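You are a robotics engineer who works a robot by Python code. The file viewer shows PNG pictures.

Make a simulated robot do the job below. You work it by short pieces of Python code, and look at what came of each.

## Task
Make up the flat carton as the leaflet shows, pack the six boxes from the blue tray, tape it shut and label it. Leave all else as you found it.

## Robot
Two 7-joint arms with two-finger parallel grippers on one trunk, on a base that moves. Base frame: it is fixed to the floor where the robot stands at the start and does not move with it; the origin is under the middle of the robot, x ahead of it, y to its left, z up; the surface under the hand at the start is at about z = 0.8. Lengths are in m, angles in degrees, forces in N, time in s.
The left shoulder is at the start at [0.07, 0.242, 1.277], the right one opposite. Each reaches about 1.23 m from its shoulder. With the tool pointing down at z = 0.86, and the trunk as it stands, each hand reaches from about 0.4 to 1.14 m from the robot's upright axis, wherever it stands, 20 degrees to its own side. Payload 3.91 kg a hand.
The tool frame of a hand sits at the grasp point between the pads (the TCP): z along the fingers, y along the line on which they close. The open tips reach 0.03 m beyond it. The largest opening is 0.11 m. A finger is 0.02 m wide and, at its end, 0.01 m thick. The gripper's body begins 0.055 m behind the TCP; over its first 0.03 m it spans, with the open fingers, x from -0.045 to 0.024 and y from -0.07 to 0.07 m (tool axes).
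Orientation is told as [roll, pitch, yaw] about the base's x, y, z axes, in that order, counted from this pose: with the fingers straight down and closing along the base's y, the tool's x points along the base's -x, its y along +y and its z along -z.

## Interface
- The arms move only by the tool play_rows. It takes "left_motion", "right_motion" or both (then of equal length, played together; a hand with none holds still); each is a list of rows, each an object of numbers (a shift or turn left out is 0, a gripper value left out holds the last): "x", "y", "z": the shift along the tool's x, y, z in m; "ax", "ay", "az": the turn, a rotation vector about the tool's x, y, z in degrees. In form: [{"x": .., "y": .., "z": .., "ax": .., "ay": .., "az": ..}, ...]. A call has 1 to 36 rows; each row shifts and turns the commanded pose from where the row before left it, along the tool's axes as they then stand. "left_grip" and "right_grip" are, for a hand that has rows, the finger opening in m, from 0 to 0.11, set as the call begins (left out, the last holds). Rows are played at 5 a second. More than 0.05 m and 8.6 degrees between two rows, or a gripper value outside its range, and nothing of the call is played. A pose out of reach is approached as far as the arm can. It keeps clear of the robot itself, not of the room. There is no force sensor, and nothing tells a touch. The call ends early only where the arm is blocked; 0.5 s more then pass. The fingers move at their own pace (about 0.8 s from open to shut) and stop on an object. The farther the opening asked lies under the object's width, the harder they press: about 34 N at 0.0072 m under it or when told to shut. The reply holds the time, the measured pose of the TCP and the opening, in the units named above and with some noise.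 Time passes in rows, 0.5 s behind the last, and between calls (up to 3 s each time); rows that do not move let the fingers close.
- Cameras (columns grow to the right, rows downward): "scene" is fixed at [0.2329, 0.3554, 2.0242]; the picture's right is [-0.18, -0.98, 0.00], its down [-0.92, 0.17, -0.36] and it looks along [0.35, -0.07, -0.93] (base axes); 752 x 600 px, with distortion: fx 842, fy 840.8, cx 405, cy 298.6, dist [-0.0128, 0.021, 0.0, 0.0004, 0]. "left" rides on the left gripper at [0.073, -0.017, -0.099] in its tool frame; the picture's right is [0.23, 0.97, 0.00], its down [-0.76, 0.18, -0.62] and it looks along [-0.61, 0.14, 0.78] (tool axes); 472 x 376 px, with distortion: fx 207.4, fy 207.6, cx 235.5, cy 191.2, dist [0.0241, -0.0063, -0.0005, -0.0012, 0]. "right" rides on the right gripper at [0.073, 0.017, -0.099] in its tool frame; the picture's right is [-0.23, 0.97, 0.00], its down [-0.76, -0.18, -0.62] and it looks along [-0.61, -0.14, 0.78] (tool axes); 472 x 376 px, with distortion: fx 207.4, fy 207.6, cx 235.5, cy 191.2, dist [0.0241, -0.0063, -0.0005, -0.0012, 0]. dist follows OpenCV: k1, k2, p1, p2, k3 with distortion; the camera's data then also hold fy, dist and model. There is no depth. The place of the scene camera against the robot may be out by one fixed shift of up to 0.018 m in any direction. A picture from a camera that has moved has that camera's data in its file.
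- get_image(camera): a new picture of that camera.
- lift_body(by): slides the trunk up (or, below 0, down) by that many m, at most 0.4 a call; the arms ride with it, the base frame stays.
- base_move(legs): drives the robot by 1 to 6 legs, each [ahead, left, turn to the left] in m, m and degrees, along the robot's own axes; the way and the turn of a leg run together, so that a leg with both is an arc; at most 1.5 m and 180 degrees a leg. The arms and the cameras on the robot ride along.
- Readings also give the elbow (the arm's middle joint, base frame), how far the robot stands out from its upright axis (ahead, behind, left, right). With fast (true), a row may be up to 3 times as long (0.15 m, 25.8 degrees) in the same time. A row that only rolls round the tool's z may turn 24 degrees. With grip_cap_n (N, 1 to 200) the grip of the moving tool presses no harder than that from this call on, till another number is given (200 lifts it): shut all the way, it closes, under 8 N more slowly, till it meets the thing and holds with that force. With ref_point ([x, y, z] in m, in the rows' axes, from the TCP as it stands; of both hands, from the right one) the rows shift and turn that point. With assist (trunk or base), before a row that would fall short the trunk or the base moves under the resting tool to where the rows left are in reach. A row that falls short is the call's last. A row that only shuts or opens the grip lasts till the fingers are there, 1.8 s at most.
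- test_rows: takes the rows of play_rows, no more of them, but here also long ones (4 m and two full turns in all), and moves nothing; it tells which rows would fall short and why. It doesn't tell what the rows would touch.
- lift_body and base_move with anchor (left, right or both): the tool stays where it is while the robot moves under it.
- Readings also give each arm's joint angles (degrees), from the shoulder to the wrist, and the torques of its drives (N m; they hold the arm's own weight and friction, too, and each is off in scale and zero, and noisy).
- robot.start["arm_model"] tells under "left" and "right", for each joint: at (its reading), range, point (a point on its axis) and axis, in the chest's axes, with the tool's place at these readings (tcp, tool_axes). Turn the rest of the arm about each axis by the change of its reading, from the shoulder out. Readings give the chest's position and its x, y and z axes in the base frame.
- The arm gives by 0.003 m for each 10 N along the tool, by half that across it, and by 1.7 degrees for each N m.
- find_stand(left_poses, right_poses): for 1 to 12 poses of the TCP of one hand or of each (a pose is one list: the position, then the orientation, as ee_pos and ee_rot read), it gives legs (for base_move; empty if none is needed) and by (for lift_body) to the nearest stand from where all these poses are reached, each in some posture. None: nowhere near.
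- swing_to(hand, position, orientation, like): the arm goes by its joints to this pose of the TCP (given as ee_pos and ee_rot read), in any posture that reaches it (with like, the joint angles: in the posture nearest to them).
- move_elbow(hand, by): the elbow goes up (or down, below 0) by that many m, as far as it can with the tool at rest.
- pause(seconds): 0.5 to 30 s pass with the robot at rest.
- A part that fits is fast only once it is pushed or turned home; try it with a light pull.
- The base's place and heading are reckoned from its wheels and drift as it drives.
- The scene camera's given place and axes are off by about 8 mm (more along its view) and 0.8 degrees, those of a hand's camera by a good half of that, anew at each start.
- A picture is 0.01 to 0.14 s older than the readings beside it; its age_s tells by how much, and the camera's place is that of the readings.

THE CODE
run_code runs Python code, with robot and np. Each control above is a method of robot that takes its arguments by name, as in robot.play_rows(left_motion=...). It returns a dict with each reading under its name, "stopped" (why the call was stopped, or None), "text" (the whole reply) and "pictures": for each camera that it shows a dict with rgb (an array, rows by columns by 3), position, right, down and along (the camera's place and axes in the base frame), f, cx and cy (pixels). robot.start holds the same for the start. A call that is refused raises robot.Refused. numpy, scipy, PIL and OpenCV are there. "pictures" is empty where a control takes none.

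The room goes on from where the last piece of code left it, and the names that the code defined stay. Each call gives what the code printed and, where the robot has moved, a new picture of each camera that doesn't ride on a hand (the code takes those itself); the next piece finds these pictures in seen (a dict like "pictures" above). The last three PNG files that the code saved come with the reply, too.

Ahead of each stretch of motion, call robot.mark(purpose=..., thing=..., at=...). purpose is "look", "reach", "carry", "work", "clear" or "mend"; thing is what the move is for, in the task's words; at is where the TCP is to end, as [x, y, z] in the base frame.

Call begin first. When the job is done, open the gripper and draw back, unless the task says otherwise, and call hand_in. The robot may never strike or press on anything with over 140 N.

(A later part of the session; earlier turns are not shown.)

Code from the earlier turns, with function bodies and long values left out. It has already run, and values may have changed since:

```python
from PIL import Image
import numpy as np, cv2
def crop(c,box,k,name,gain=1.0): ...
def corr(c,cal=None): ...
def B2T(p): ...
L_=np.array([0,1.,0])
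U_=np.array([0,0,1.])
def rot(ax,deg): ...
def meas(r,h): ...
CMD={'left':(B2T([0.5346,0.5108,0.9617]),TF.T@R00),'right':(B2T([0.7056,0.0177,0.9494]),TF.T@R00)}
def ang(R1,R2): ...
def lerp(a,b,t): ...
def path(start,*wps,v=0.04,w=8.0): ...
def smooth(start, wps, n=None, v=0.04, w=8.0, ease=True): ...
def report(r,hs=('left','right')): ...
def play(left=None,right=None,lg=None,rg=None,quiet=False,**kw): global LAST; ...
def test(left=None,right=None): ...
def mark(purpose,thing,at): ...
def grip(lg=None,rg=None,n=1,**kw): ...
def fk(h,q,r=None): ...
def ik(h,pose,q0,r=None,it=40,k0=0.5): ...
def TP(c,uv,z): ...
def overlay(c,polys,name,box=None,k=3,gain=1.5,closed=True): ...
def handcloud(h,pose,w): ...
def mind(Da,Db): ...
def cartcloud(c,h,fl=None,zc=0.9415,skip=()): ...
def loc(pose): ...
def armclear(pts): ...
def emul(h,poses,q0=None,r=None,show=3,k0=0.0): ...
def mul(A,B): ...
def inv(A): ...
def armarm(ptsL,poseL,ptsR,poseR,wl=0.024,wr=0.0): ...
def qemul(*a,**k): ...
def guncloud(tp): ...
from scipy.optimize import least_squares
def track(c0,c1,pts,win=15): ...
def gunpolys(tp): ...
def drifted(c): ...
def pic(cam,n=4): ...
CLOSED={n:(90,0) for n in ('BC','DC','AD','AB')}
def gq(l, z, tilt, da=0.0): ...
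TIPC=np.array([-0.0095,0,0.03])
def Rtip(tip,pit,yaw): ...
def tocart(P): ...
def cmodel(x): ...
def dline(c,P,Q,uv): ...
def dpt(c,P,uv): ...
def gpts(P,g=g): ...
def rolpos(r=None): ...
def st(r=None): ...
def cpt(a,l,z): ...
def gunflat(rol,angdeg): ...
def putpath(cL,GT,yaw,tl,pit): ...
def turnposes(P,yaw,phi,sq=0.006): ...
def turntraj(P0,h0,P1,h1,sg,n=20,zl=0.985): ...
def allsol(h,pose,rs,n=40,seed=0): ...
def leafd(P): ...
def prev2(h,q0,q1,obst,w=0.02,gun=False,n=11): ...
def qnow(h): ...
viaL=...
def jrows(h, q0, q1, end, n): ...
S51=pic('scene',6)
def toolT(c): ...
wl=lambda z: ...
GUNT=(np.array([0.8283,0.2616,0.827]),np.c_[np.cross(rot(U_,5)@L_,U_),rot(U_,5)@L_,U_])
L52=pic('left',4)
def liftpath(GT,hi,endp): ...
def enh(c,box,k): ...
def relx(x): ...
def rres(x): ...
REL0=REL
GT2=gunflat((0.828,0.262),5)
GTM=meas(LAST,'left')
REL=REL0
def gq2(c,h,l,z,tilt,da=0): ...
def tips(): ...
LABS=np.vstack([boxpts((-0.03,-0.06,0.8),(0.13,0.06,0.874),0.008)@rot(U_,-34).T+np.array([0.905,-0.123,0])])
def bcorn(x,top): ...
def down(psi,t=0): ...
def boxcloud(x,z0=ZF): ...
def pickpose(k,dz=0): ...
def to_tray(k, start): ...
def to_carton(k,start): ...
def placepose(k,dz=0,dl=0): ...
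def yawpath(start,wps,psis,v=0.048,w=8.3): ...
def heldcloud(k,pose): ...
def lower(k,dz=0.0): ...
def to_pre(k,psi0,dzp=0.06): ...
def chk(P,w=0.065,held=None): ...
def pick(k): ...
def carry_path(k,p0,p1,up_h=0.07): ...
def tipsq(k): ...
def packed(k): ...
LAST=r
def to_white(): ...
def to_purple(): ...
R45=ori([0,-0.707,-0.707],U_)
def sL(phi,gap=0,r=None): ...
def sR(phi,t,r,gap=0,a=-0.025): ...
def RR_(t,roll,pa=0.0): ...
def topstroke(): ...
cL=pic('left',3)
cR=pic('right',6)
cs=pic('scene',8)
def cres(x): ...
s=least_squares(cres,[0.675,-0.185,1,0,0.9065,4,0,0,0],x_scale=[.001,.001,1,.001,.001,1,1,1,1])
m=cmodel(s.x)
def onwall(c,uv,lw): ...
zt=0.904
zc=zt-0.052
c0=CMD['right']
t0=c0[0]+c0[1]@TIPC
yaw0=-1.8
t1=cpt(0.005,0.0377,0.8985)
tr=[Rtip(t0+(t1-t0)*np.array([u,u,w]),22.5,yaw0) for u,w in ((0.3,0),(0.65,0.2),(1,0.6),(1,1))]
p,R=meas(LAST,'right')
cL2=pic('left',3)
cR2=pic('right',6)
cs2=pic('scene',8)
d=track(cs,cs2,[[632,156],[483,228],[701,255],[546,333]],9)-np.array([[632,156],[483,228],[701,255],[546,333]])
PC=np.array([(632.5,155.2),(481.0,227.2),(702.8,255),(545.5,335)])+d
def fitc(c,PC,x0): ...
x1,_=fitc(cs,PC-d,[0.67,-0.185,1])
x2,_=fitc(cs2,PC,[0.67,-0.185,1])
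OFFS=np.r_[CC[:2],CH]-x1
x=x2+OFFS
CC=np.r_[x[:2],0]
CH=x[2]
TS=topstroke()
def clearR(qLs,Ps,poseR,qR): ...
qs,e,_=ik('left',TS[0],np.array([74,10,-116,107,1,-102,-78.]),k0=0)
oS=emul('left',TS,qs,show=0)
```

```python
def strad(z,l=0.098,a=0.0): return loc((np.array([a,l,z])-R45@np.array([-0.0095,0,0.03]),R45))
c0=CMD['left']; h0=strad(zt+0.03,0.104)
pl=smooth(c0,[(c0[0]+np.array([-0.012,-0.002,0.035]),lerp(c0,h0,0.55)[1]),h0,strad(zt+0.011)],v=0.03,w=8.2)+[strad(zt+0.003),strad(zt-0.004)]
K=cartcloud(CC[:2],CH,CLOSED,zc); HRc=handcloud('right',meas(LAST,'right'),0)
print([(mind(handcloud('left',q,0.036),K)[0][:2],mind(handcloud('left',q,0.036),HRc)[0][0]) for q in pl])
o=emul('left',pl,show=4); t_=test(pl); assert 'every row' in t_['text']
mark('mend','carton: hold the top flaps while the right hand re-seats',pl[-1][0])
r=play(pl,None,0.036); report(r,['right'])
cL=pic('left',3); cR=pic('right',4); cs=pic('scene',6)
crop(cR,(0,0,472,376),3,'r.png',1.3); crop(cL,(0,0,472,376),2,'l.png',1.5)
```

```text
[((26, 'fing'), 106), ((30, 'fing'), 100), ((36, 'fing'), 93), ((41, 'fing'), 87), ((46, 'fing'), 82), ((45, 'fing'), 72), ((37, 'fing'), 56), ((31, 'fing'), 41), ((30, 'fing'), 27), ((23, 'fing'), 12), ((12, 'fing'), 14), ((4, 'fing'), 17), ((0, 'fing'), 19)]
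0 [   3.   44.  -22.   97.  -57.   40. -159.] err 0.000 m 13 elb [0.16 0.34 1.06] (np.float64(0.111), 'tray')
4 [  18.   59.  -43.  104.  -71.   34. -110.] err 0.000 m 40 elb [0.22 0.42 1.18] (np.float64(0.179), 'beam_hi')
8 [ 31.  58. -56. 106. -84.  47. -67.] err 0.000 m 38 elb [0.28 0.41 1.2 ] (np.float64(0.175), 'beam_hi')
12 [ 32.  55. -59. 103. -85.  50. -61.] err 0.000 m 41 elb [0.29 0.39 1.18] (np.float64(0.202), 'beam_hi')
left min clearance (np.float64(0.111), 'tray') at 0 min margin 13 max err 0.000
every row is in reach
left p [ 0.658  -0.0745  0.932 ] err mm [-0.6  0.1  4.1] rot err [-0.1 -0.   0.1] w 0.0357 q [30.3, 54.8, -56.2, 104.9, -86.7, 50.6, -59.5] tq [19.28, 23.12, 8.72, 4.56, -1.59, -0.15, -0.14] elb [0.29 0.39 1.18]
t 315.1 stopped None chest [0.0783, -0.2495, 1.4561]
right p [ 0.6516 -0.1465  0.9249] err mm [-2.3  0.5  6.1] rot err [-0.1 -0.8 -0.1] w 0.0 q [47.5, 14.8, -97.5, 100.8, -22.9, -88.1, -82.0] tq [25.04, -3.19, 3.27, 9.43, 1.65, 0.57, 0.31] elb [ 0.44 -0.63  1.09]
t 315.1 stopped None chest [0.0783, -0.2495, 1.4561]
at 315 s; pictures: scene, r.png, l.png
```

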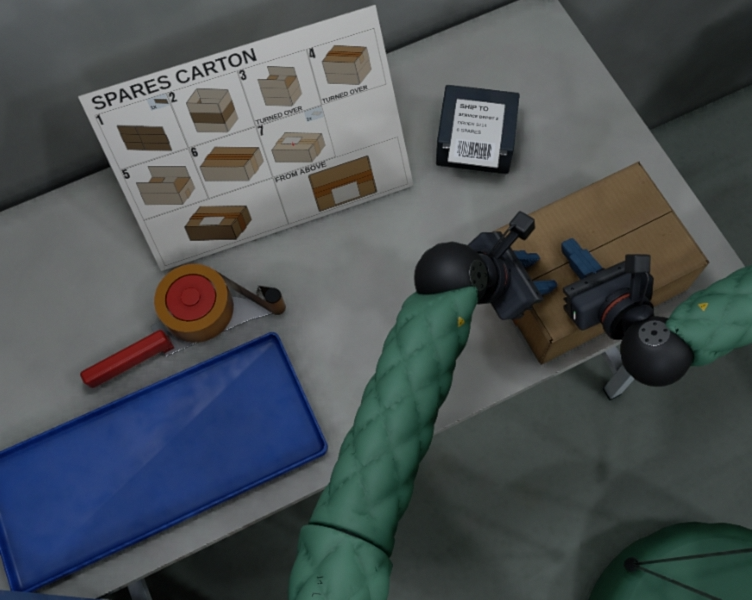

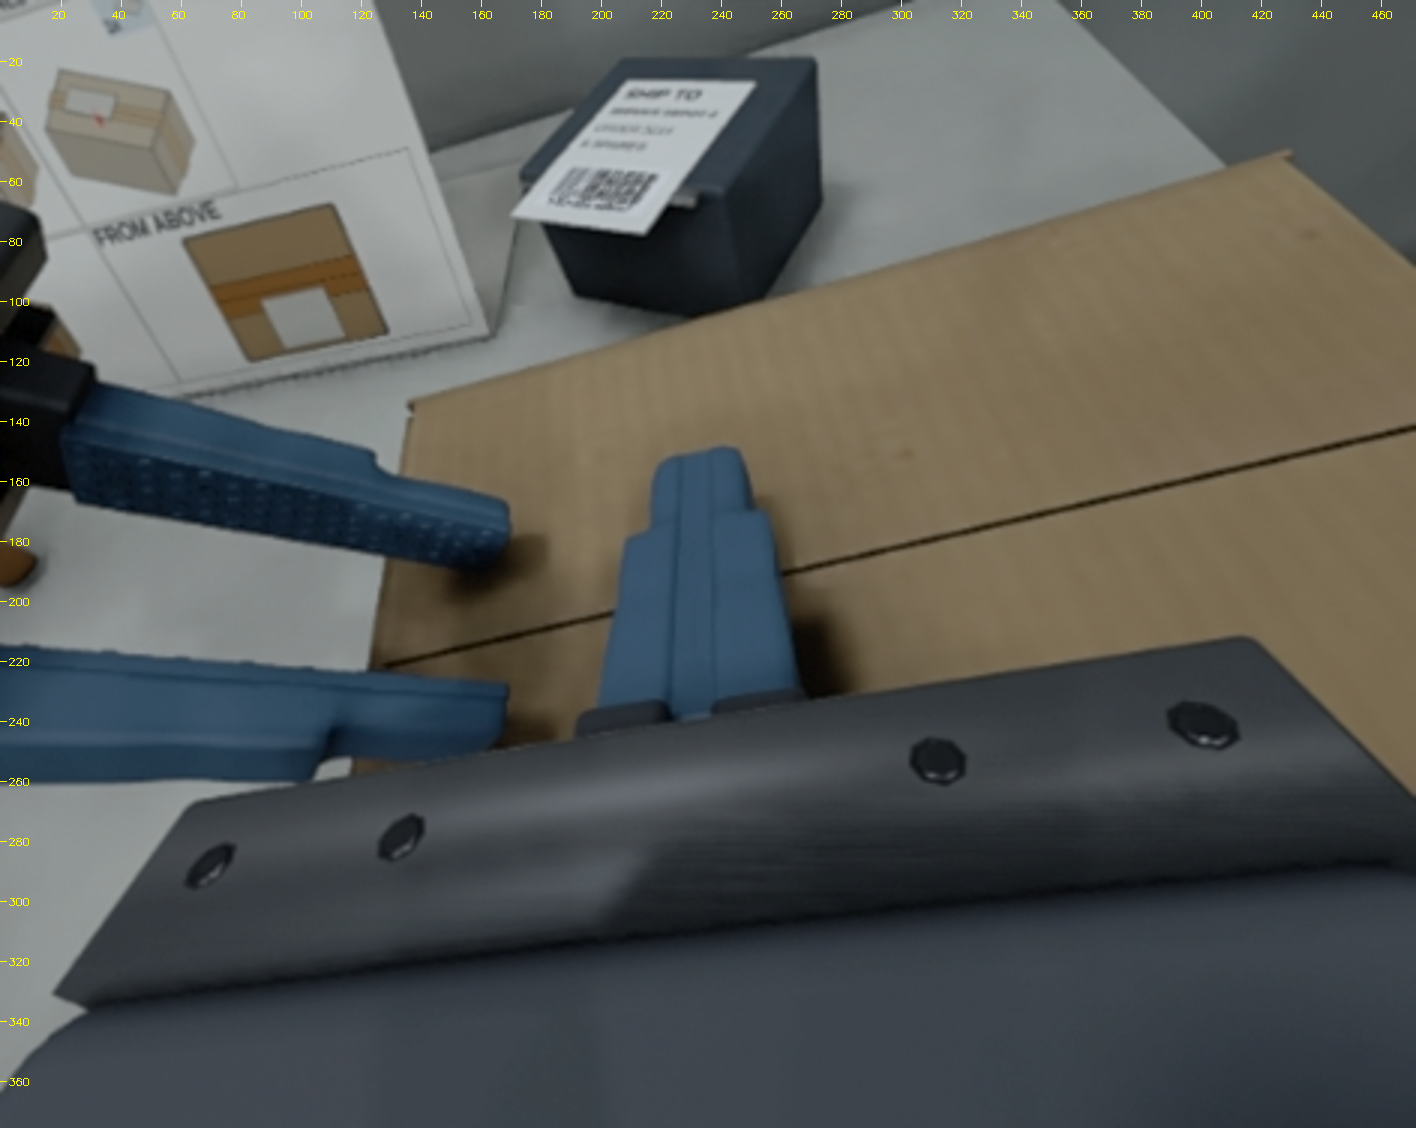

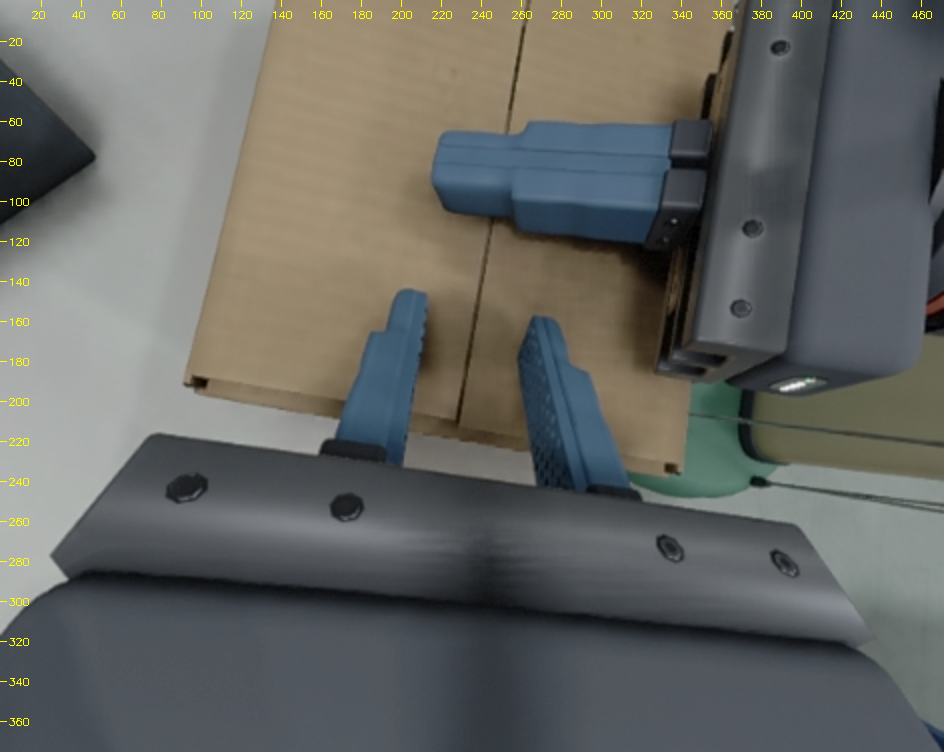

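```python
def seam(c,v0,v1,u0,u1,axis):
    g=c['rgb'].astype(float).mean(2); out=[]
    for v in range(v0,v1,6):
        row=g[v,u0(v):u1(v)] if axis==0 else g[u0(v):u1(v),v]; i=int(np.argmin(row)); w=np.clip(np.median(row)-row[max(i-2,0):i+3],0,None); c_=(w*np.arange(max(i-2,0),i+3)[:len(w)]).sum()/w.sum()+u0(v)
        out.append((c_,v) if axis==0 else (v,c_))
    return np.array(out)
sLp=np.vstack([seam(cL,4,60,lambda v:int(262-v*0.15-8),lambda v:int(262-v*0.15+8),0),seam(cL,135,205,lambda v:int(262-v*0.16-8),lambda v:int(262-v*0.16+8),0)])
sRp=np.vstack([seam(cR,130,150,lambda u:int(221-(u-128)*0.232-5),lambda u:int(221-(u-128)*0.232+5),1),seam(cR,285,465,lambda u:int(221-(u-128)*0.232-6),lambda u:int(221-(u-128)*0.232+6),1)])
for nm,c,p in (('L',cL,sLp),('R',cR,sRp)):
    P=tocart(TP(c,p,0.904)); k=np.polyfit(P[:,1],P[:,0],1); print(nm,'seam a_c at l=0 %.4f, at 0.038 %.4f, yaw %.2f'%(k[1],k[1]+k[0]*0.038,-np.degrees(k[0])))
p,R=meas(LAST,'right'); print('R tip',tocart(p+R@TIPC))
print('L view of R tip',tocart(TP(cL,np.array([[216,88.]]),0.9225)), 'model',tocart(p+R@np.array([0.0095,0,0.03])))
c0=CMD['right']
r=play(None,[Rtip(cpt(0.010,0.038,0.908),22.5,-1.5),Rtip(cpt(0.008,0.038,0.912),22.5,-0.5),Rtip(cpt(0.006,0.038,0.912),22.5,0.5)],quiet=True)
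r=robot.move_elbow(hand='right',by=-0.13); LAST=r; report(r)
p,R=meas(LAST,'right'); print('R tip',tocart(p+R@TIPC))
```

```text
L seam a_c at l=0 -0.0020, at 0.038 -0.0021, yaw 0.01
R seam a_c at l=0 0.0021, at 0.038 0.0020, yaw 0.08
R tip [0.0158 0.0394 0.905 ]
L view of R tip [[0.0221 0.0461 0.9225]] model [0.0228 0.0391 0.9226]
left p [ 0.6581 -0.0744  0.9319] err mm [-0.4  0.2  4. ] rot err [-0.4  0.1  0.2] w 0.0361 q [30.2, 54.7, -56.2, 104.7, -86.4, 50.7, -59.7] tq [20.01, 23.15, 8.15, 2.67, -1.83, -0.43, -0.3] elb [0.29 0.39 1.18]
right p [ 0.6416 -0.1484  0.9329] err mm [-0.5  0.7  0.6] rot err [-0.1  0.3  0.1] w 0.0 q [21.6, 13.0, -68.3, 103.4, -38.0, -72.8, -107.5] tq [26.36, -8.3, 5.81, 16.7, -0.95, 0.64, 0.25] elb [ 0.26 -0.61  0.97]
t 317.8 stopped None chest [0.077, -0.2492, 1.4568]
R tip [0.0054 0.0388 0.9125]
at 318 s; pictures: scene
```

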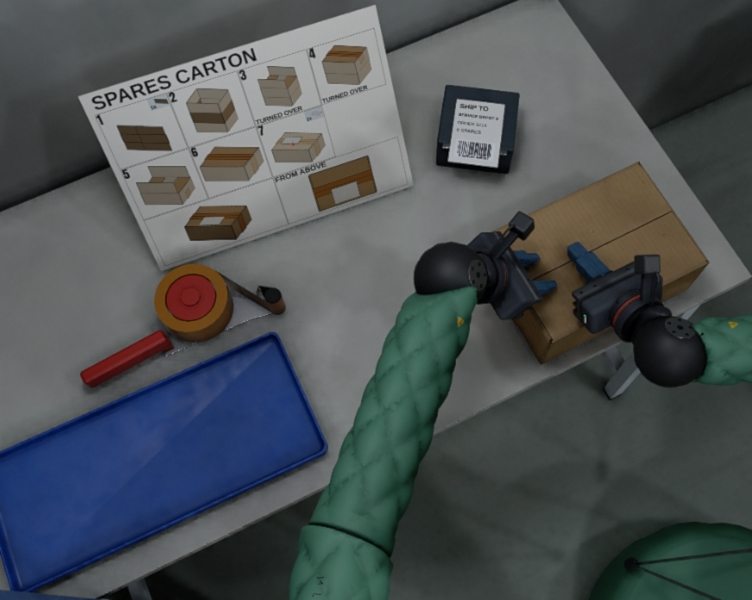

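```python
r=play(None,[Rtip(cpt(0.0065,0.038,z),22.5,0.5) for z in (0.906,0.902,0.8995)]); report(r,['left'])
p,R=meas(LAST,'right'); print('R tip',tocart(p+R@TIPC))
cL=pic('left',6); cR=pic('right',4)
fing=[np.array([[x,y,0.03] for x,y in ((-.0095,-.0085),(-.0095,.0085),(.0095,.0085),(.0095,-.0085))])@R.T+p]
overlay(cL,fing+[[cpt(0,-0.1,zt),cpt(0,0.12,zt)]],'l.png',(200,40,320,150),10,1.5)
```

```text
right p [ 0.6421 -0.1495  0.9245] err mm [-0.5 -0.4  4.7] rot err [-0.1 -0.4 -0. ] w 0.0 q [21.5, 13.0, -68.6, 102.4, -39.1, -72.0, -106.3] tq [18.23, -4.28, 1.67, 11.41, 1.11, -0.08, 0.16] elb [ 0.26 -0.61  0.96]
t 318.6 stopped None chest [0.0768, -0.2497, 1.4572]
left p [ 0.6581 -0.0745  0.9319] err mm [-0.4  0.2  4. ] rot err [-0.3  0.1  0.2] w 0.0361 q [30.2, 54.7, -56.2, 104.6, -86.4, 50.7, -59.8] tq [20.26, 22.79, 8.52, 4.02, -1.59, -0.25, -0.16] elb [0.29 0.39 1.17]
t 318.6 stopped None chest [0.0768, -0.2497, 1.4572]
R tip [0.0062 0.0376 0.9044]
at 319 s; pictures: scene, l.png
```

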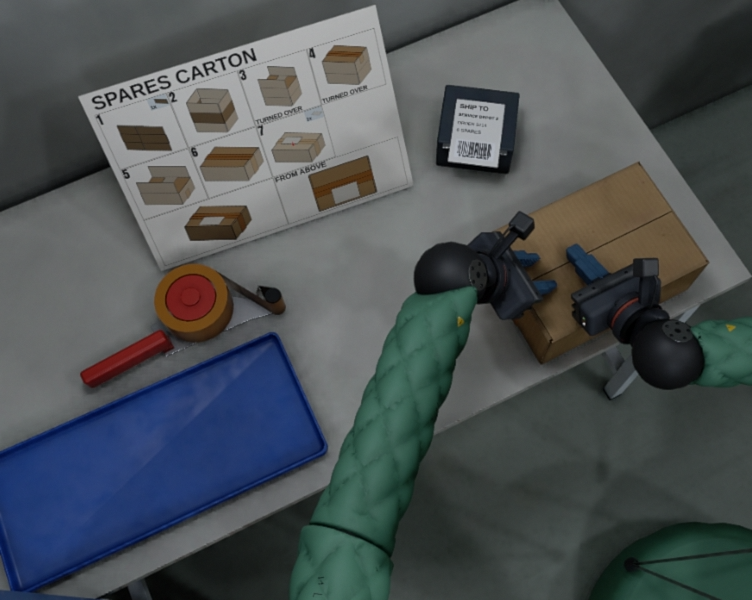

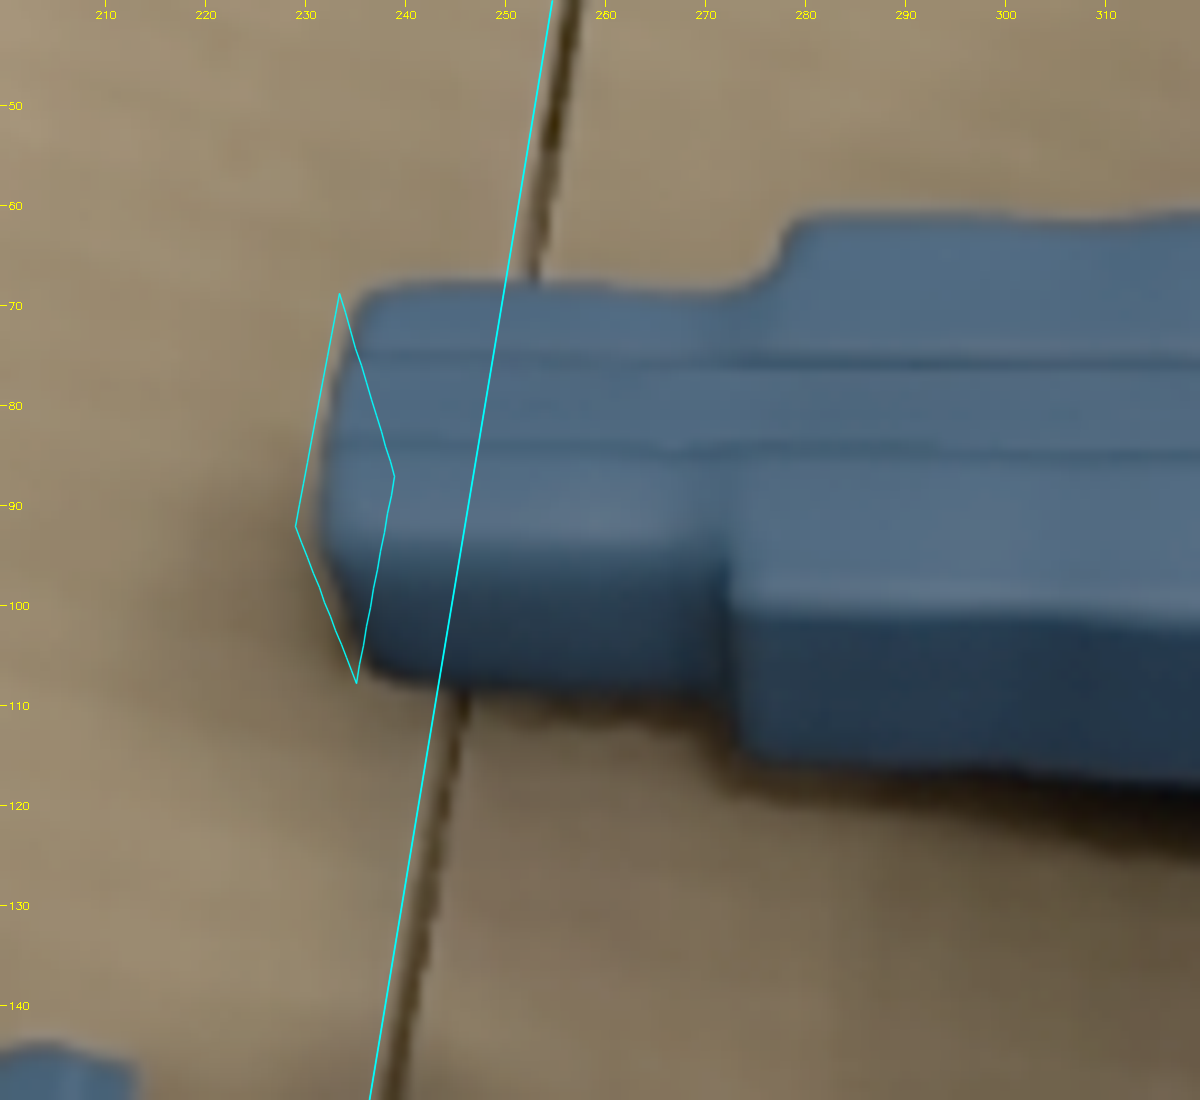

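```python
cs=pic('scene',8)
GT=gunflat((0.828,0.262),5); print(GT[0],GT[1].round(2),GT2[0],ang(GT[1],GT2[1]),GTM[0],ang(GTM[1],GT[1]))
overlay(cs,gunpolys(GT)+[np.array([[0.0185,0.163,0.016],[0.0405,0.163,0.016],[0.0405,0.29,0.016],[0.0185,0.29,0.016]])@GUNT[1].T+GUNT[0]],'s.png',(60,245,310,400),5,1.4)
print(track(S51,cs,[[267.5,291.5],[190,297],[90,377],[160,338]],9) if 'S51' in globals() else '')
print(TP(cs,np.array([[272,295.],[190.5,296.5]]),0.85), gunpolys(GT)[0].mean(0), gunpolys(GT)[2].mean(0))
c0=CMD['left']; upG=(GT[0]-0.075*GT[1][:,2],GT[1])
def Rz(psi,zv): 
    R=down(psi); z=np.array(zv,float)/np.linalg.norm(zv); ax=np.cross(R[:,2],z); return (rot(ax,np.degrees(np.arcsin(np.linalg.norm(ax))))@R) if np.linalg.norm(ax)>1e-6 else R
plG=smooth(c0,[(c0[0]+np.array([0,0.015,0.04]),c0[1]),(np.array([0.72,0.10,1.0]),Rz(150,[0,-0.5,-1])),(np.array([0.79,0.32,0.985]),Rz(220,[0,-0.38,-1])),(upG[0]+np.array([-0.004,-0.01,0.01]),upG[1]),(GT[0]-0.045*GT[1][:,2],GT[1])],v=0.048,w=8.4)
print(len(plG)); o=emul('left',plG+[GT],show=4); qG2=o[-1][0]
gunobs=guncloud(GT)
print([mind(handcloud('left',p,0.05),gunobs)[0][0] for p in plG]); print(min(leafd(np.vstack(list(handcloud('left',p,0.05).values()))) for p in plG+[GT]))
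```

```text
[0.84017241 0.46205006 0.8383    ] [[-0.08  1.    0.02]
 [ 0.94  0.08 -0.34]
 [-0.34 -0.01 -0.94]] [0.84032351 0.46020036 0.83743536] 3.9093598078959815 [0.83774026 0.46016166 0.8413    ] 2.276059685121789
[[688.9104  145.80193]
 [211.11183 364.25607]
 [ 90.5805  378.98657]
 [163.21146 338.97372]]
[[0.82177457 0.25828899 0.85      ]
 [0.87273827 0.36661803 0.85      ]] [0.828 0.262 0.85 ] [0.87801886 0.37067296 0.85      ]
25
0 [ 31.  56. -55. 105. -85.  52. -60.] err 0.000 m 39 elb [0.29 0.39 1.19] (np.float64(0.193), 'beam_hi')
4 [ 36.  61. -56. 103. -88.  58. -28.] err 0.000 m 41 elb [0.28 0.42 1.24] (np.float64(0.145), 'beam_hi')
8 [ 40.  63. -57.  97. -88.  67.  -1.] err 0.000 m 47 elb [0.29 0.43 1.26] (np.float64(0.127), 'beam_hi')
12 [ 42.  65. -56.  88. -86.  70.  22.] err 0.000 m 45 elb [0.29 0.44 1.28] (np.float64(0.117), 'beam_hi')
16 [ 45.  63. -57.  74. -85.  74.  43.] err 0.000 m 41 elb [0.3  0.43 1.28] (np.float64(0.123), 'beam_hi')
20 [ 47.  59. -57.  56. -84.  76.  62.] err 0.000 m 39 elb [0.34 0.41 1.27] (np.float64(0.119), 'upright')
24 [ 53.  47. -58.  27. -85.  77.  67.] err 0.000 m 25 elb [0.42 0.33 1.24] (np.float64(0.141), 'upright')
25 [ 53.  42. -58.  18. -85.  75.  63.] err 0.000 m 16 elb [0.44 0.3  1.22] (np.float64(0.119), 'tray')
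left min clearance (np.float64(0.115), 'upright') at 22 min margin 16 max err 0.000
[288, 281, 264, 248, 233, 221, 212, 204, 186, 163, 143, 127, 116, 109, 109, 111, 107, 97, 86, 78, 67, 56, 52, 29, 15]
0.1480069694396682
at 319 s; pictures: s.png
```

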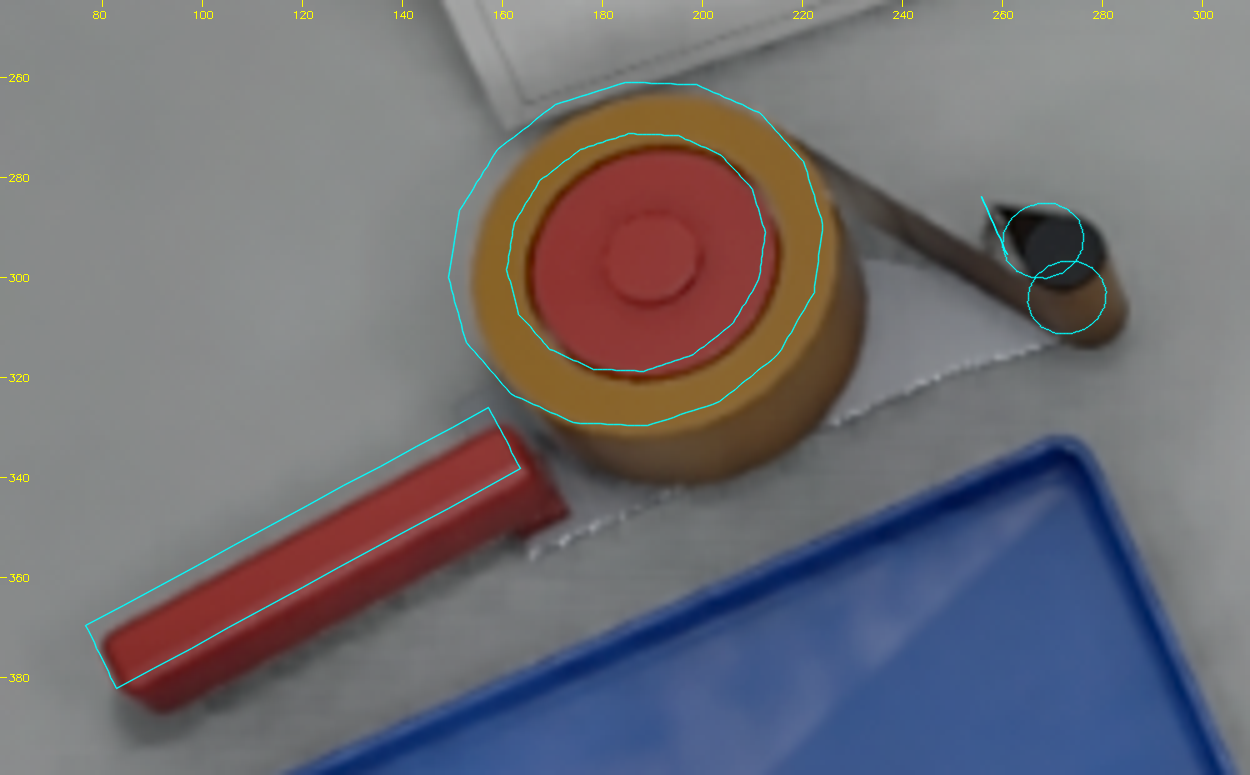

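```python
e_=rot(U_,4.6)@L_; GUNT=(np.array([0.8226,0.2583,0.827]),np.c_[np.cross(e_,U_),e_,U_]); GT=mul(GUNT,REL); gunobs=guncloud(GT)
upG=(GT[0]-0.075*GT[1][:,2],GT[1])
plG=smooth(c0,[(c0[0]+np.array([0,0.015,0.04]),c0[1]),(np.array([0.72,0.10,1.0]),Rz(150,[0,-0.5,-1])),(np.array([0.79,0.32,0.985]),Rz(220,[0,-0.38,-1])),(upG[0]+np.array([-0.004,-0.01,0.01]),upG[1]),(GT[0]-0.045*GT[1][:,2],GT[1])],v=0.048,w=8.4)
o=qemul('left',plG+[GT]); qG2=o[-1][0]
print(viaL[0],viaL[1].round(2),ang(viaL[1],GT[1]))
lift=smooth(GT,[(GT[0]+np.array([-0.006,-0.004,0.085]),lerp(viaL,GT,0.95)[1]),viaL],v=0.045,w=8); o=emul('left',lift,qG2,show=3); qv=o[-1][0]
# reverse stroke in the air
air=[gq(0.13,1.02,46),gq(0.04,1.0,28),gq(-0.08,0.985,5),gq(-0.165,0.955,-12),gq(-0.172,0.88,-15),gq(-0.160,zt-0.051,-15)]
rv=smooth(air[-1],air[-2::-1],v=0.045,w=8)
qs,e,_=ik('left',air[-1],np.array([74,10,-116,107,1,-102,-78.]),k0=0); o=emul('left',rv,qs,show=3)
poseR=meas(LAST,'right'); print(clearR(o,rv,poseR,qnow('right')))
cart=cartcloud(CC[:2],CH,CLOSED,zc); obst=dict(cart); obst.update({'R'+k:v for k,v in handcloud('right',poseR,0).items()}); obst['lab']=LABS
prev2('left',qv,o[-1][0],obst,gun=True)
```

```text
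[0.8  0.4  1.07] [[ 0.19  0.94  0.27]
 [ 0.95 -0.11 -0.29]
 [-0.24  0.31 -0.92]] 21.6338258314871
0 [ 50.  48. -58.  31. -85.  75.  70.] err 0.000 m 29 elb [0.4  0.34 1.23] (np.float64(0.142), 'tray')
3 [ 47.  62. -56.  60. -84.  71.  80.] err 0.000 m 44 elb [0.32 0.43 1.28] (np.float64(0.1), 'upright')
6 [ 44.  72. -53.  78. -84.  64.  82.] err 0.000 m 51 elb [0.26 0.47 1.33] (np.float64(0.083), 'beam_hi')
left min clearance (np.float64(0.083), 'beam_hi') at 6 min margin 29 max err 0.000
0 [  74.    9. -114.  107.    4. -106.  -79.] err 0.000 m 9 elb [ 0.59 -0.    1.3 ] (np.float64(0.279), 'table')
3 [  79.   18. -108.  120.    5. -106.  -76.] err 0.000 m 9 elb [0.59 0.08 1.35] (np.float64(0.373), 'table')
6 [  79.   36. -107.  131.   -1.  -96.  -67.] err 0.000 m 13 elb [0.54 0.24 1.36] (np.float64(0.316), 'beam_hi')
9 [  77.   55. -107.  137.   -9.  -79.  -56.] err 0.000 m 7 elb [0.43 0.38 1.37] (np.float64(0.174), 'beam_hi')
12 [  74.   74. -106.  137.  -19.  -57.  -39.] err 0.000 m 7 elb [0.28 0.47 1.4 ] (np.float64(0.083), 'beam_hi')
14 [  73.   81. -105.  134.  -26.  -47.  -27.] err 0.000 m 10 elb [0.21 0.5  1.41] (np.float64(0.065), 'beam_hi')
left min clearance (np.float64(0.065), 'beam_hi') at 14 min margin 6 max err 0.000
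[0.087 0.087 0.106 0.099 0.036]
[0.8  0.4  1.07] z [ 0.3 -0.3 -0.9] elb [0.26 0.47 1.33] 0.083 table 0.205 tray 0.164 leaf 0.187 (273, 'roller', 'AB')
[0.82 0.34 1.09] z [ 0.4 -0.4 -0.8] elb [0.26 0.47 1.34] 0.081 table 0.217 tray 0.186 leaf 0.200 (227, 'roller', 'AB')
[0.82 0.27 1.1 ] z [ 0.5 -0.5 -0.7] elb [0.25 0.47 1.35] 0.078 table 0.225 tray 0.215 leaf 0.221 (190, 'roller', 'BC')
[0.82 0.22 1.12] z [ 0.6 -0.5 -0.6] elb [0.25 0.48 1.36] 0.075 table 0.232 tray 0.249 leaf 0.237 (162, 'roller', 'BC')
[0.81 0.17 1.14] z [ 0.6 -0.6 -0.5] elb [0.25 0.48 1.37] 0.073 table 0.238 tray 0.269 leaf 0.257 (147, 'roller', 'BC')
[0.79 0.13 1.16] z [ 0.7 -0.6 -0.4] elb [0.24 0.48 1.38] 0.07 table 0.243 tray 0.286 leaf 0.273 (141, 'roller', 'Rbody')
[0.77 0.1  1.17] z [ 0.8 -0.6 -0.3] elb [0.24 0.49 1.39] 0.068 table 0.247 tray 0.303 leaf 0.279 (126, 'roller', 'Rbody')
[0.75 0.08 1.18] z [ 0.8 -0.5 -0.2] elb [0.23 0.49 1.4 ] 0.067 table 0.247 tray 0.315 leaf 0.286 (116, 'roller', 'Rbody')
[0.72 0.07 1.18] z [ 0.9 -0.4 -0.2] elb [0.23 0.49 1.4 ] 0.066 table 0.241 tray 0.324 leaf 0.294 (104, 'roller', 'Rbody')
[0.68 0.06 1.18] z [ 0.9 -0.3 -0.2] elb [0.22 0.49 1.41] 0.065 table 0.227 tray 0.331 leaf 0.302 (85, 'roller', 'Rbody')
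[0.64 0.06 1.18] z [ 0.9 -0.2 -0.2] elb [0.21 0.5  1.41] 0.065 table 0.207 tray 0.332 leaf 0.302 (58, 'roller', 'Rbody')
dev 0.107 sink 0.000
at 319 s; pictures: none, as the robot has not moved
```

```python
qhi=o[-1][0].copy()
t_=test(plG+[GT]); assert 'every row' in t_['text']
mark('reach','tape gun',GT[0])
r=play(plG[:4],[Rtip(cpt(0.0065,0.038,0.8975),22.5,0.5)]*4,quiet=True)
r=play(plG[4:],None,0.05); report(r,['right'])
p,R=meas(LAST,'right'); print('R tip',tocart(p+R@TIPC))
cL=pic('left',4); cR=pic('right',4); cs=pic('scene',6)
HQ=np.array([[0.0185,0.163,0.016],[0.0405,0.163,0.016],[0.0405,0.29,0.016],[0.0185,0.29,0.016]])
overlay(cL,gunpolys(GT)+[HQ@GUNT[1].T+GUNT[0]],'l.png',None,3,1.4); crop(cR,(0,0,472,376),2,'r.png',1.3)
```

```text
every row is in reach
left p [0.835  0.4745 0.8828] err mm [-0.3  1.1  2.1] rot err [0.1 0.2 0.1] w 0.0499 q [49.9, 52.2, -57.5, 37.6, -84.3, 76.2, 72.6] tq [35.22, 26.15, 9.3, 4.12, -0.28, -0.43, -0.07] elb [0.39 0.37 1.24]
t 325.1 stopped None chest [0.0785, -0.2463, 1.4549]
right p [ 0.6423 -0.1494  0.9243] err mm [-0.3 -0.3  6.5] rot err [ 0.  -0.5  0.2] w 0.0 q [21.4, 13.2, -68.6, 103.0, -39.3, -72.1, -106.3] tq [13.57, -1.77, 0.59, 5.89, 1.7, -0.64, 0.24] elb [ 0.25 -0.61  0.96]
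t 325.1 stopped None chest [0.0785, -0.2463, 1.4549]
R tip [0.0063 0.0378 0.9043]
at 325 s; pictures: scene, l.png, r.png
```

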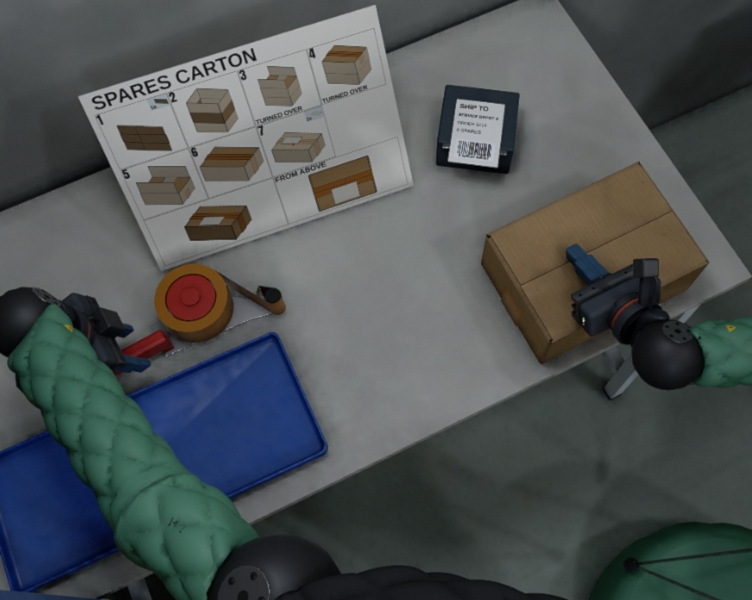

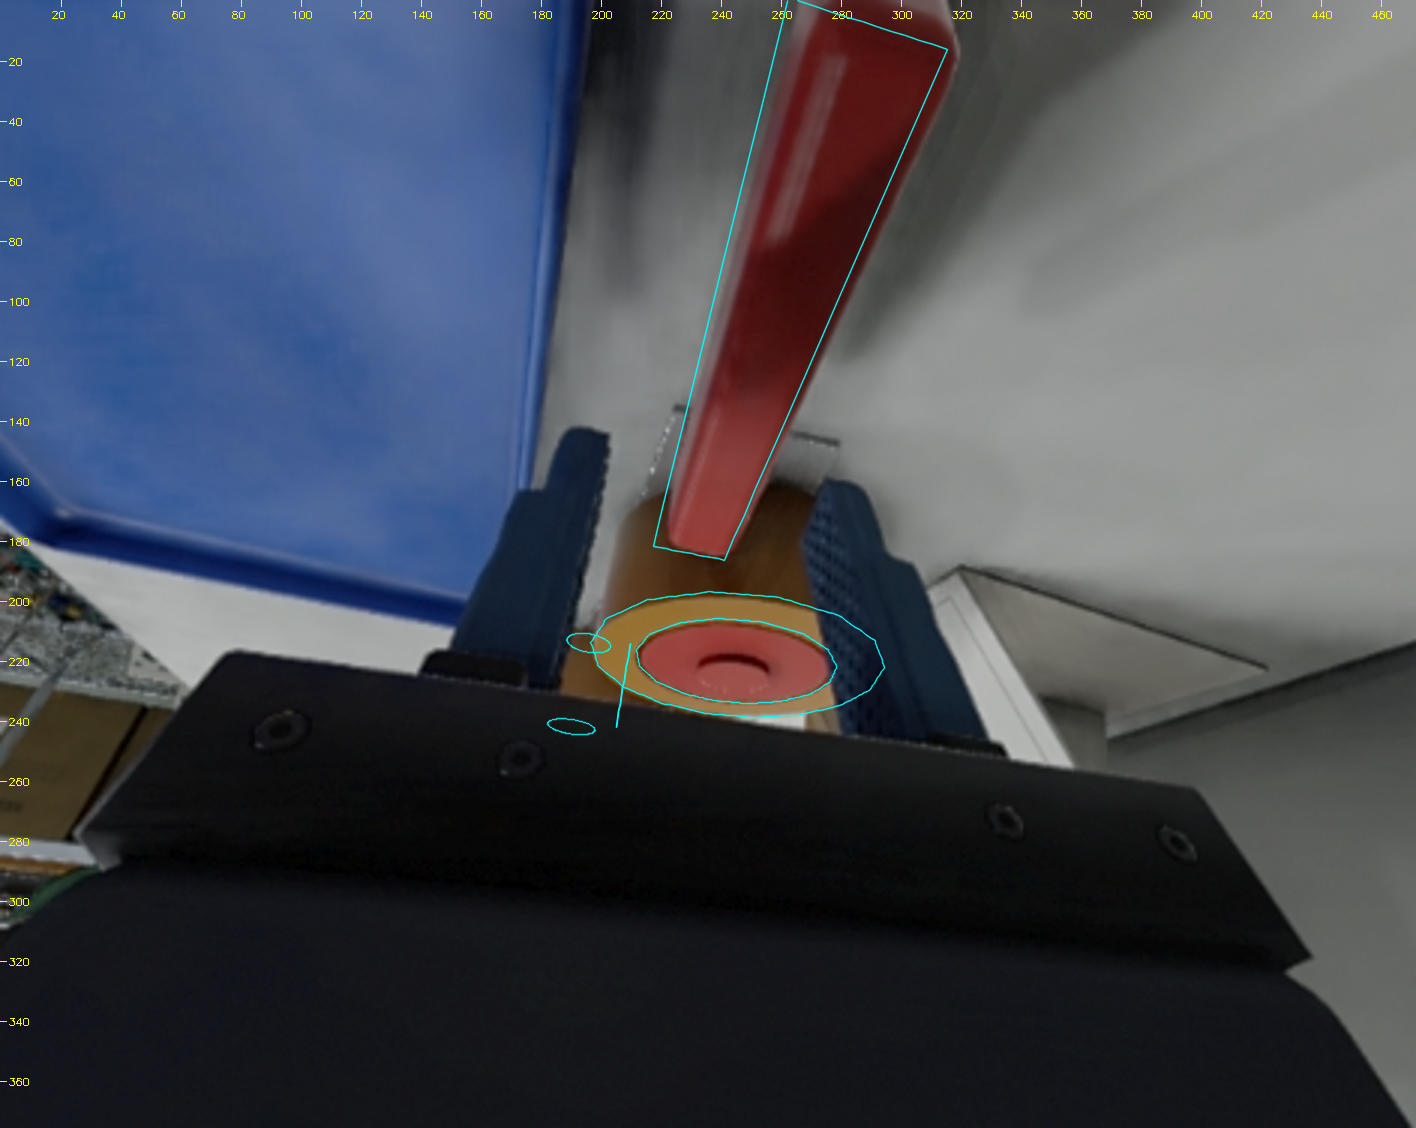

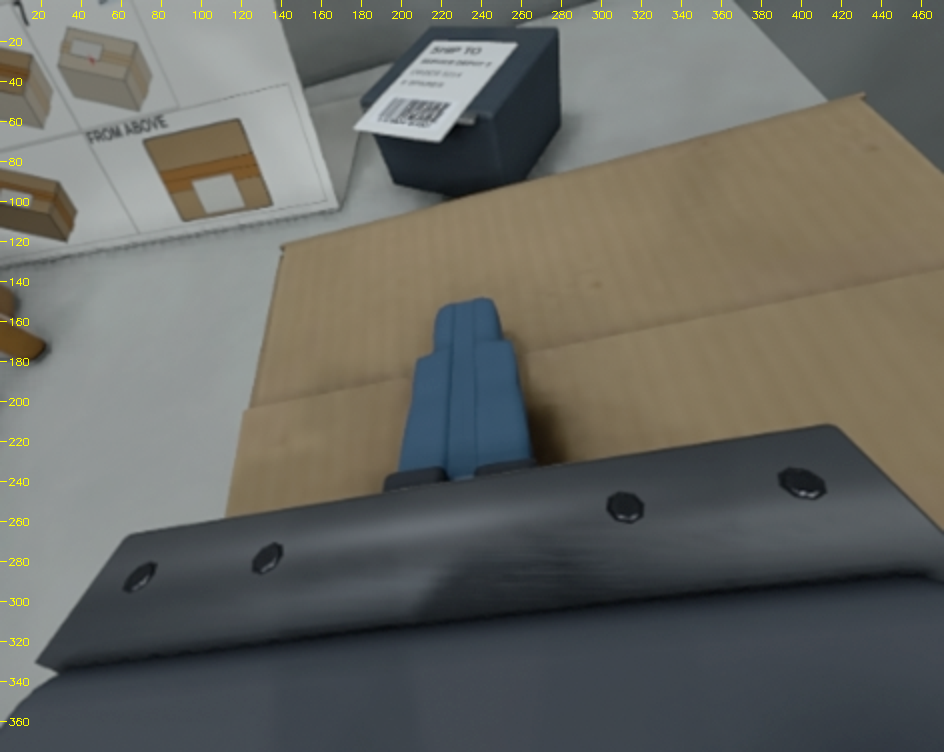

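```python
GUNT=(GUNT[0]+np.array([0.0017,0,0]),GUNT[1]); GT=mul(GUNT,REL0)
r=play([(GT[0]-0.02*GT[1][:,2],GT[1]),(GT[0]-0.005*GT[1][:,2],GT[1]),GT],quiet=True)
r=grip(lg=0.0,grip_cap_n=200)
csg=pic('scene',6); cLg=pic('left',4)
print(track(cs,csg,[[271.7,294.3],[190.5,296.5]],11))
REL=mul(inv(GUNT),meas(LAST,'left')); print(REL[0],REL0[0],ang(REL[1],REL0[1]))
a=np.hstack([L52['rgb'][100:250,170:320],cLg['rgb'][100:250,170:320]]); Image.fromarray(np.clip(255*(a/255.)**(1/1.5),0,255).astype(np.uint8)).resize((1500,750),Image.BICUBIC).save('c.png')
lift=smooth(CMD['left'],[(GT[0]+np.array([-0.006,-0.004,0.085]),lerp(viaL,GT,0.95)[1]),viaL],v=0.045,w=8)
mark('carry','tape gun',gq(-0.160,zt-0.051,-15)[0])
r=play(lift)
cLh=pic('left',4)
print(track(cLg,cLh,[[240,200],[250,215],[235,170]],11))
```

```text
left p [0.8362 0.4591 0.8379] err mm [-1.7  0.8 -0.4] rot err [ 0.  -0.4  0. ] w 0.0217 q [49.0, 48.7, -57.5, 32.9, -84.2, 73.5, 70.0] tq [34.85, 25.23, 7.38, 4.55, -0.32, -0.21, -0.14] elb [0.4  0.34 1.22]
t 328.0 stopped None chest [0.0786, -0.2466, 1.4549]
[[272.6034  295.25696]
 [191.13858 297.91525]]
[0.02792787 0.19916378 0.0109    ] [0.0295616  0.19822791 0.0113    ] 0.3781961704271527
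left p [0.7991 0.3996 1.0667] err mm [-0.9 -0.4 -3.3] rot err [ 0.6  0.1 -0.1] w 0.0217 q [44.4, 73.2, -53.4, 81.0, -85.2, 63.3, 83.4] tq [29.28, 31.94, 19.59, 4.33, 0.26, -1.13, 0.12] elb [0.25 0.47 1.34]
t 329.8 stopped None chest [0.077, -0.2457, 1.4548]
[[237.41702 191.89632]
 [252.41878 210.62753]
 [230.48805 164.63005]]
at 330 s; pictures: scene, c.png
```

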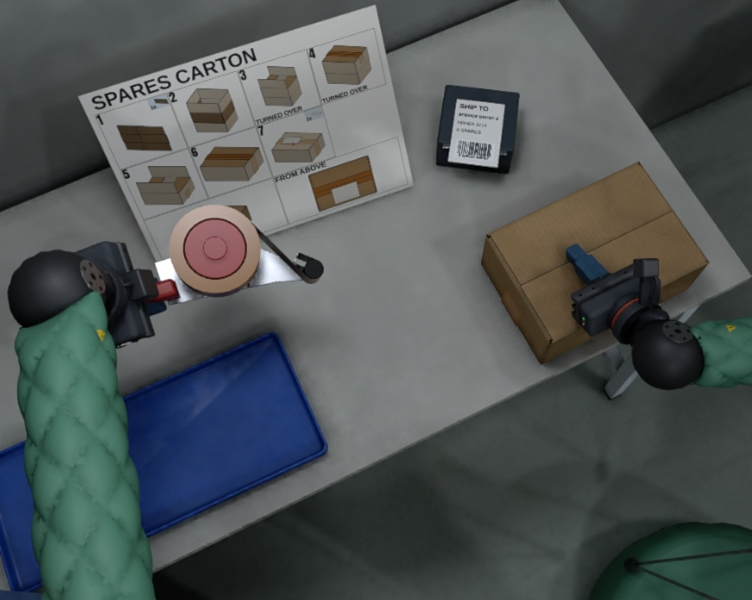

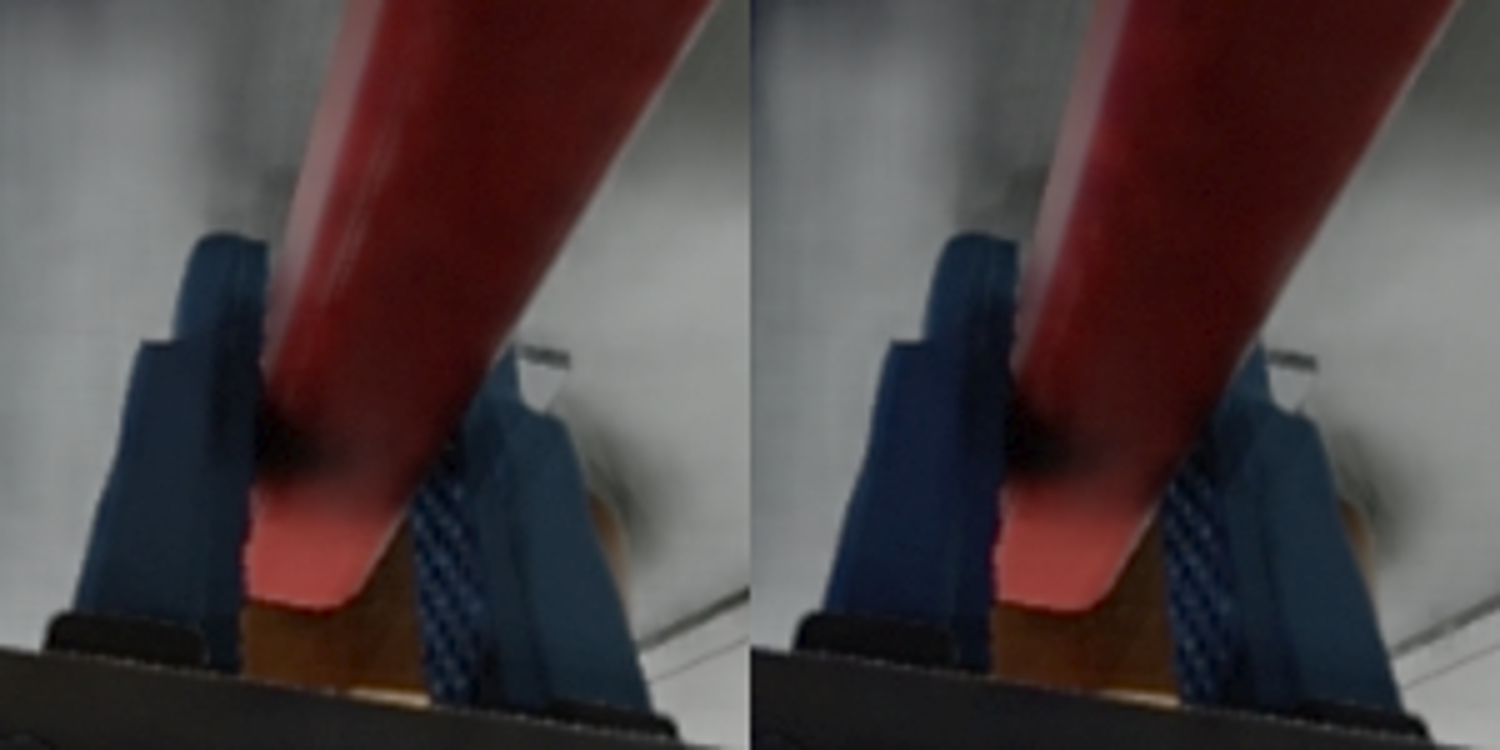

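```python
REL=(np.array([0.0296,0.1990,0.0110]),REL0[1])
a=np.hstack([cLg['rgb'][100:250,170:320],cLh['rgb'][100:250,170:320]]); Image.fromarray(np.clip(255*(a/255.)**(1/1.5),0,255).astype(np.uint8)).resize((1500,750),Image.BICUBIC).save('c.png')
cs=pic('scene',6); overlay(cs,gunpolys(meas(LAST,'left')),'s.png',(140,190,340,310),6,1.2)
air=[gq(0.13,1.02,46),gq(0.04,1.0,28),gq(-0.08,0.985,5),gq(-0.165,0.955,-12),gq(-0.172,0.88,-15),gq(-0.160,zt-0.051,-15)]
qhi,e,_=ik('left',air[0],qhi,k0=0); print(qhi.round(0),e)
prev2('left',qnow('left'),qhi,obst,gun=True,n=6)
```

```text
[  73.   81. -105.  135.  -25.  -47.  -28.] 3.1907445085806566e-16
[0.79 0.4  1.08] z [ 0.3 -0.3 -0.9] elb [0.25 0.48 1.34] 0.074 table 0.209 tray 0.169 leaf 0.197 (271, 'roller', 'AB')
[0.81 0.27 1.11] z [ 0.5 -0.5 -0.7] elb [0.25 0.48 1.36] 0.07 table 0.229 tray 0.220 leaf 0.233 (189, 'roller', 'BC')
[0.8  0.17 1.14] z [ 0.6 -0.6 -0.5] elb [0.24 0.49 1.37] 0.066 table 0.242 tray 0.271 leaf 0.270 (150, 'roller', 'BCup')
[0.76 0.1  1.17] z [ 0.8 -0.6 -0.3] elb [0.24 0.49 1.39] 0.063 table 0.252 tray 0.306 leaf 0.290 (123, 'roller', 'Rbody')
[0.71 0.07 1.19] z [ 0.9 -0.4 -0.2] elb [0.23 0.5  1.4 ] 0.061 table 0.244 tray 0.326 leaf 0.299 (104, 'roller', 'Rbody')
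[0.64 0.07 1.18] z [ 0.9 -0.2 -0.2] elb [0.22 0.5  1.41] 0.06 table 0.207 tray 0.332 leaf 0.302 (58, 'roller', 'Rbody')
dev 0.100 sink 0.000
at 330 s; pictures: c.png, s.png
```

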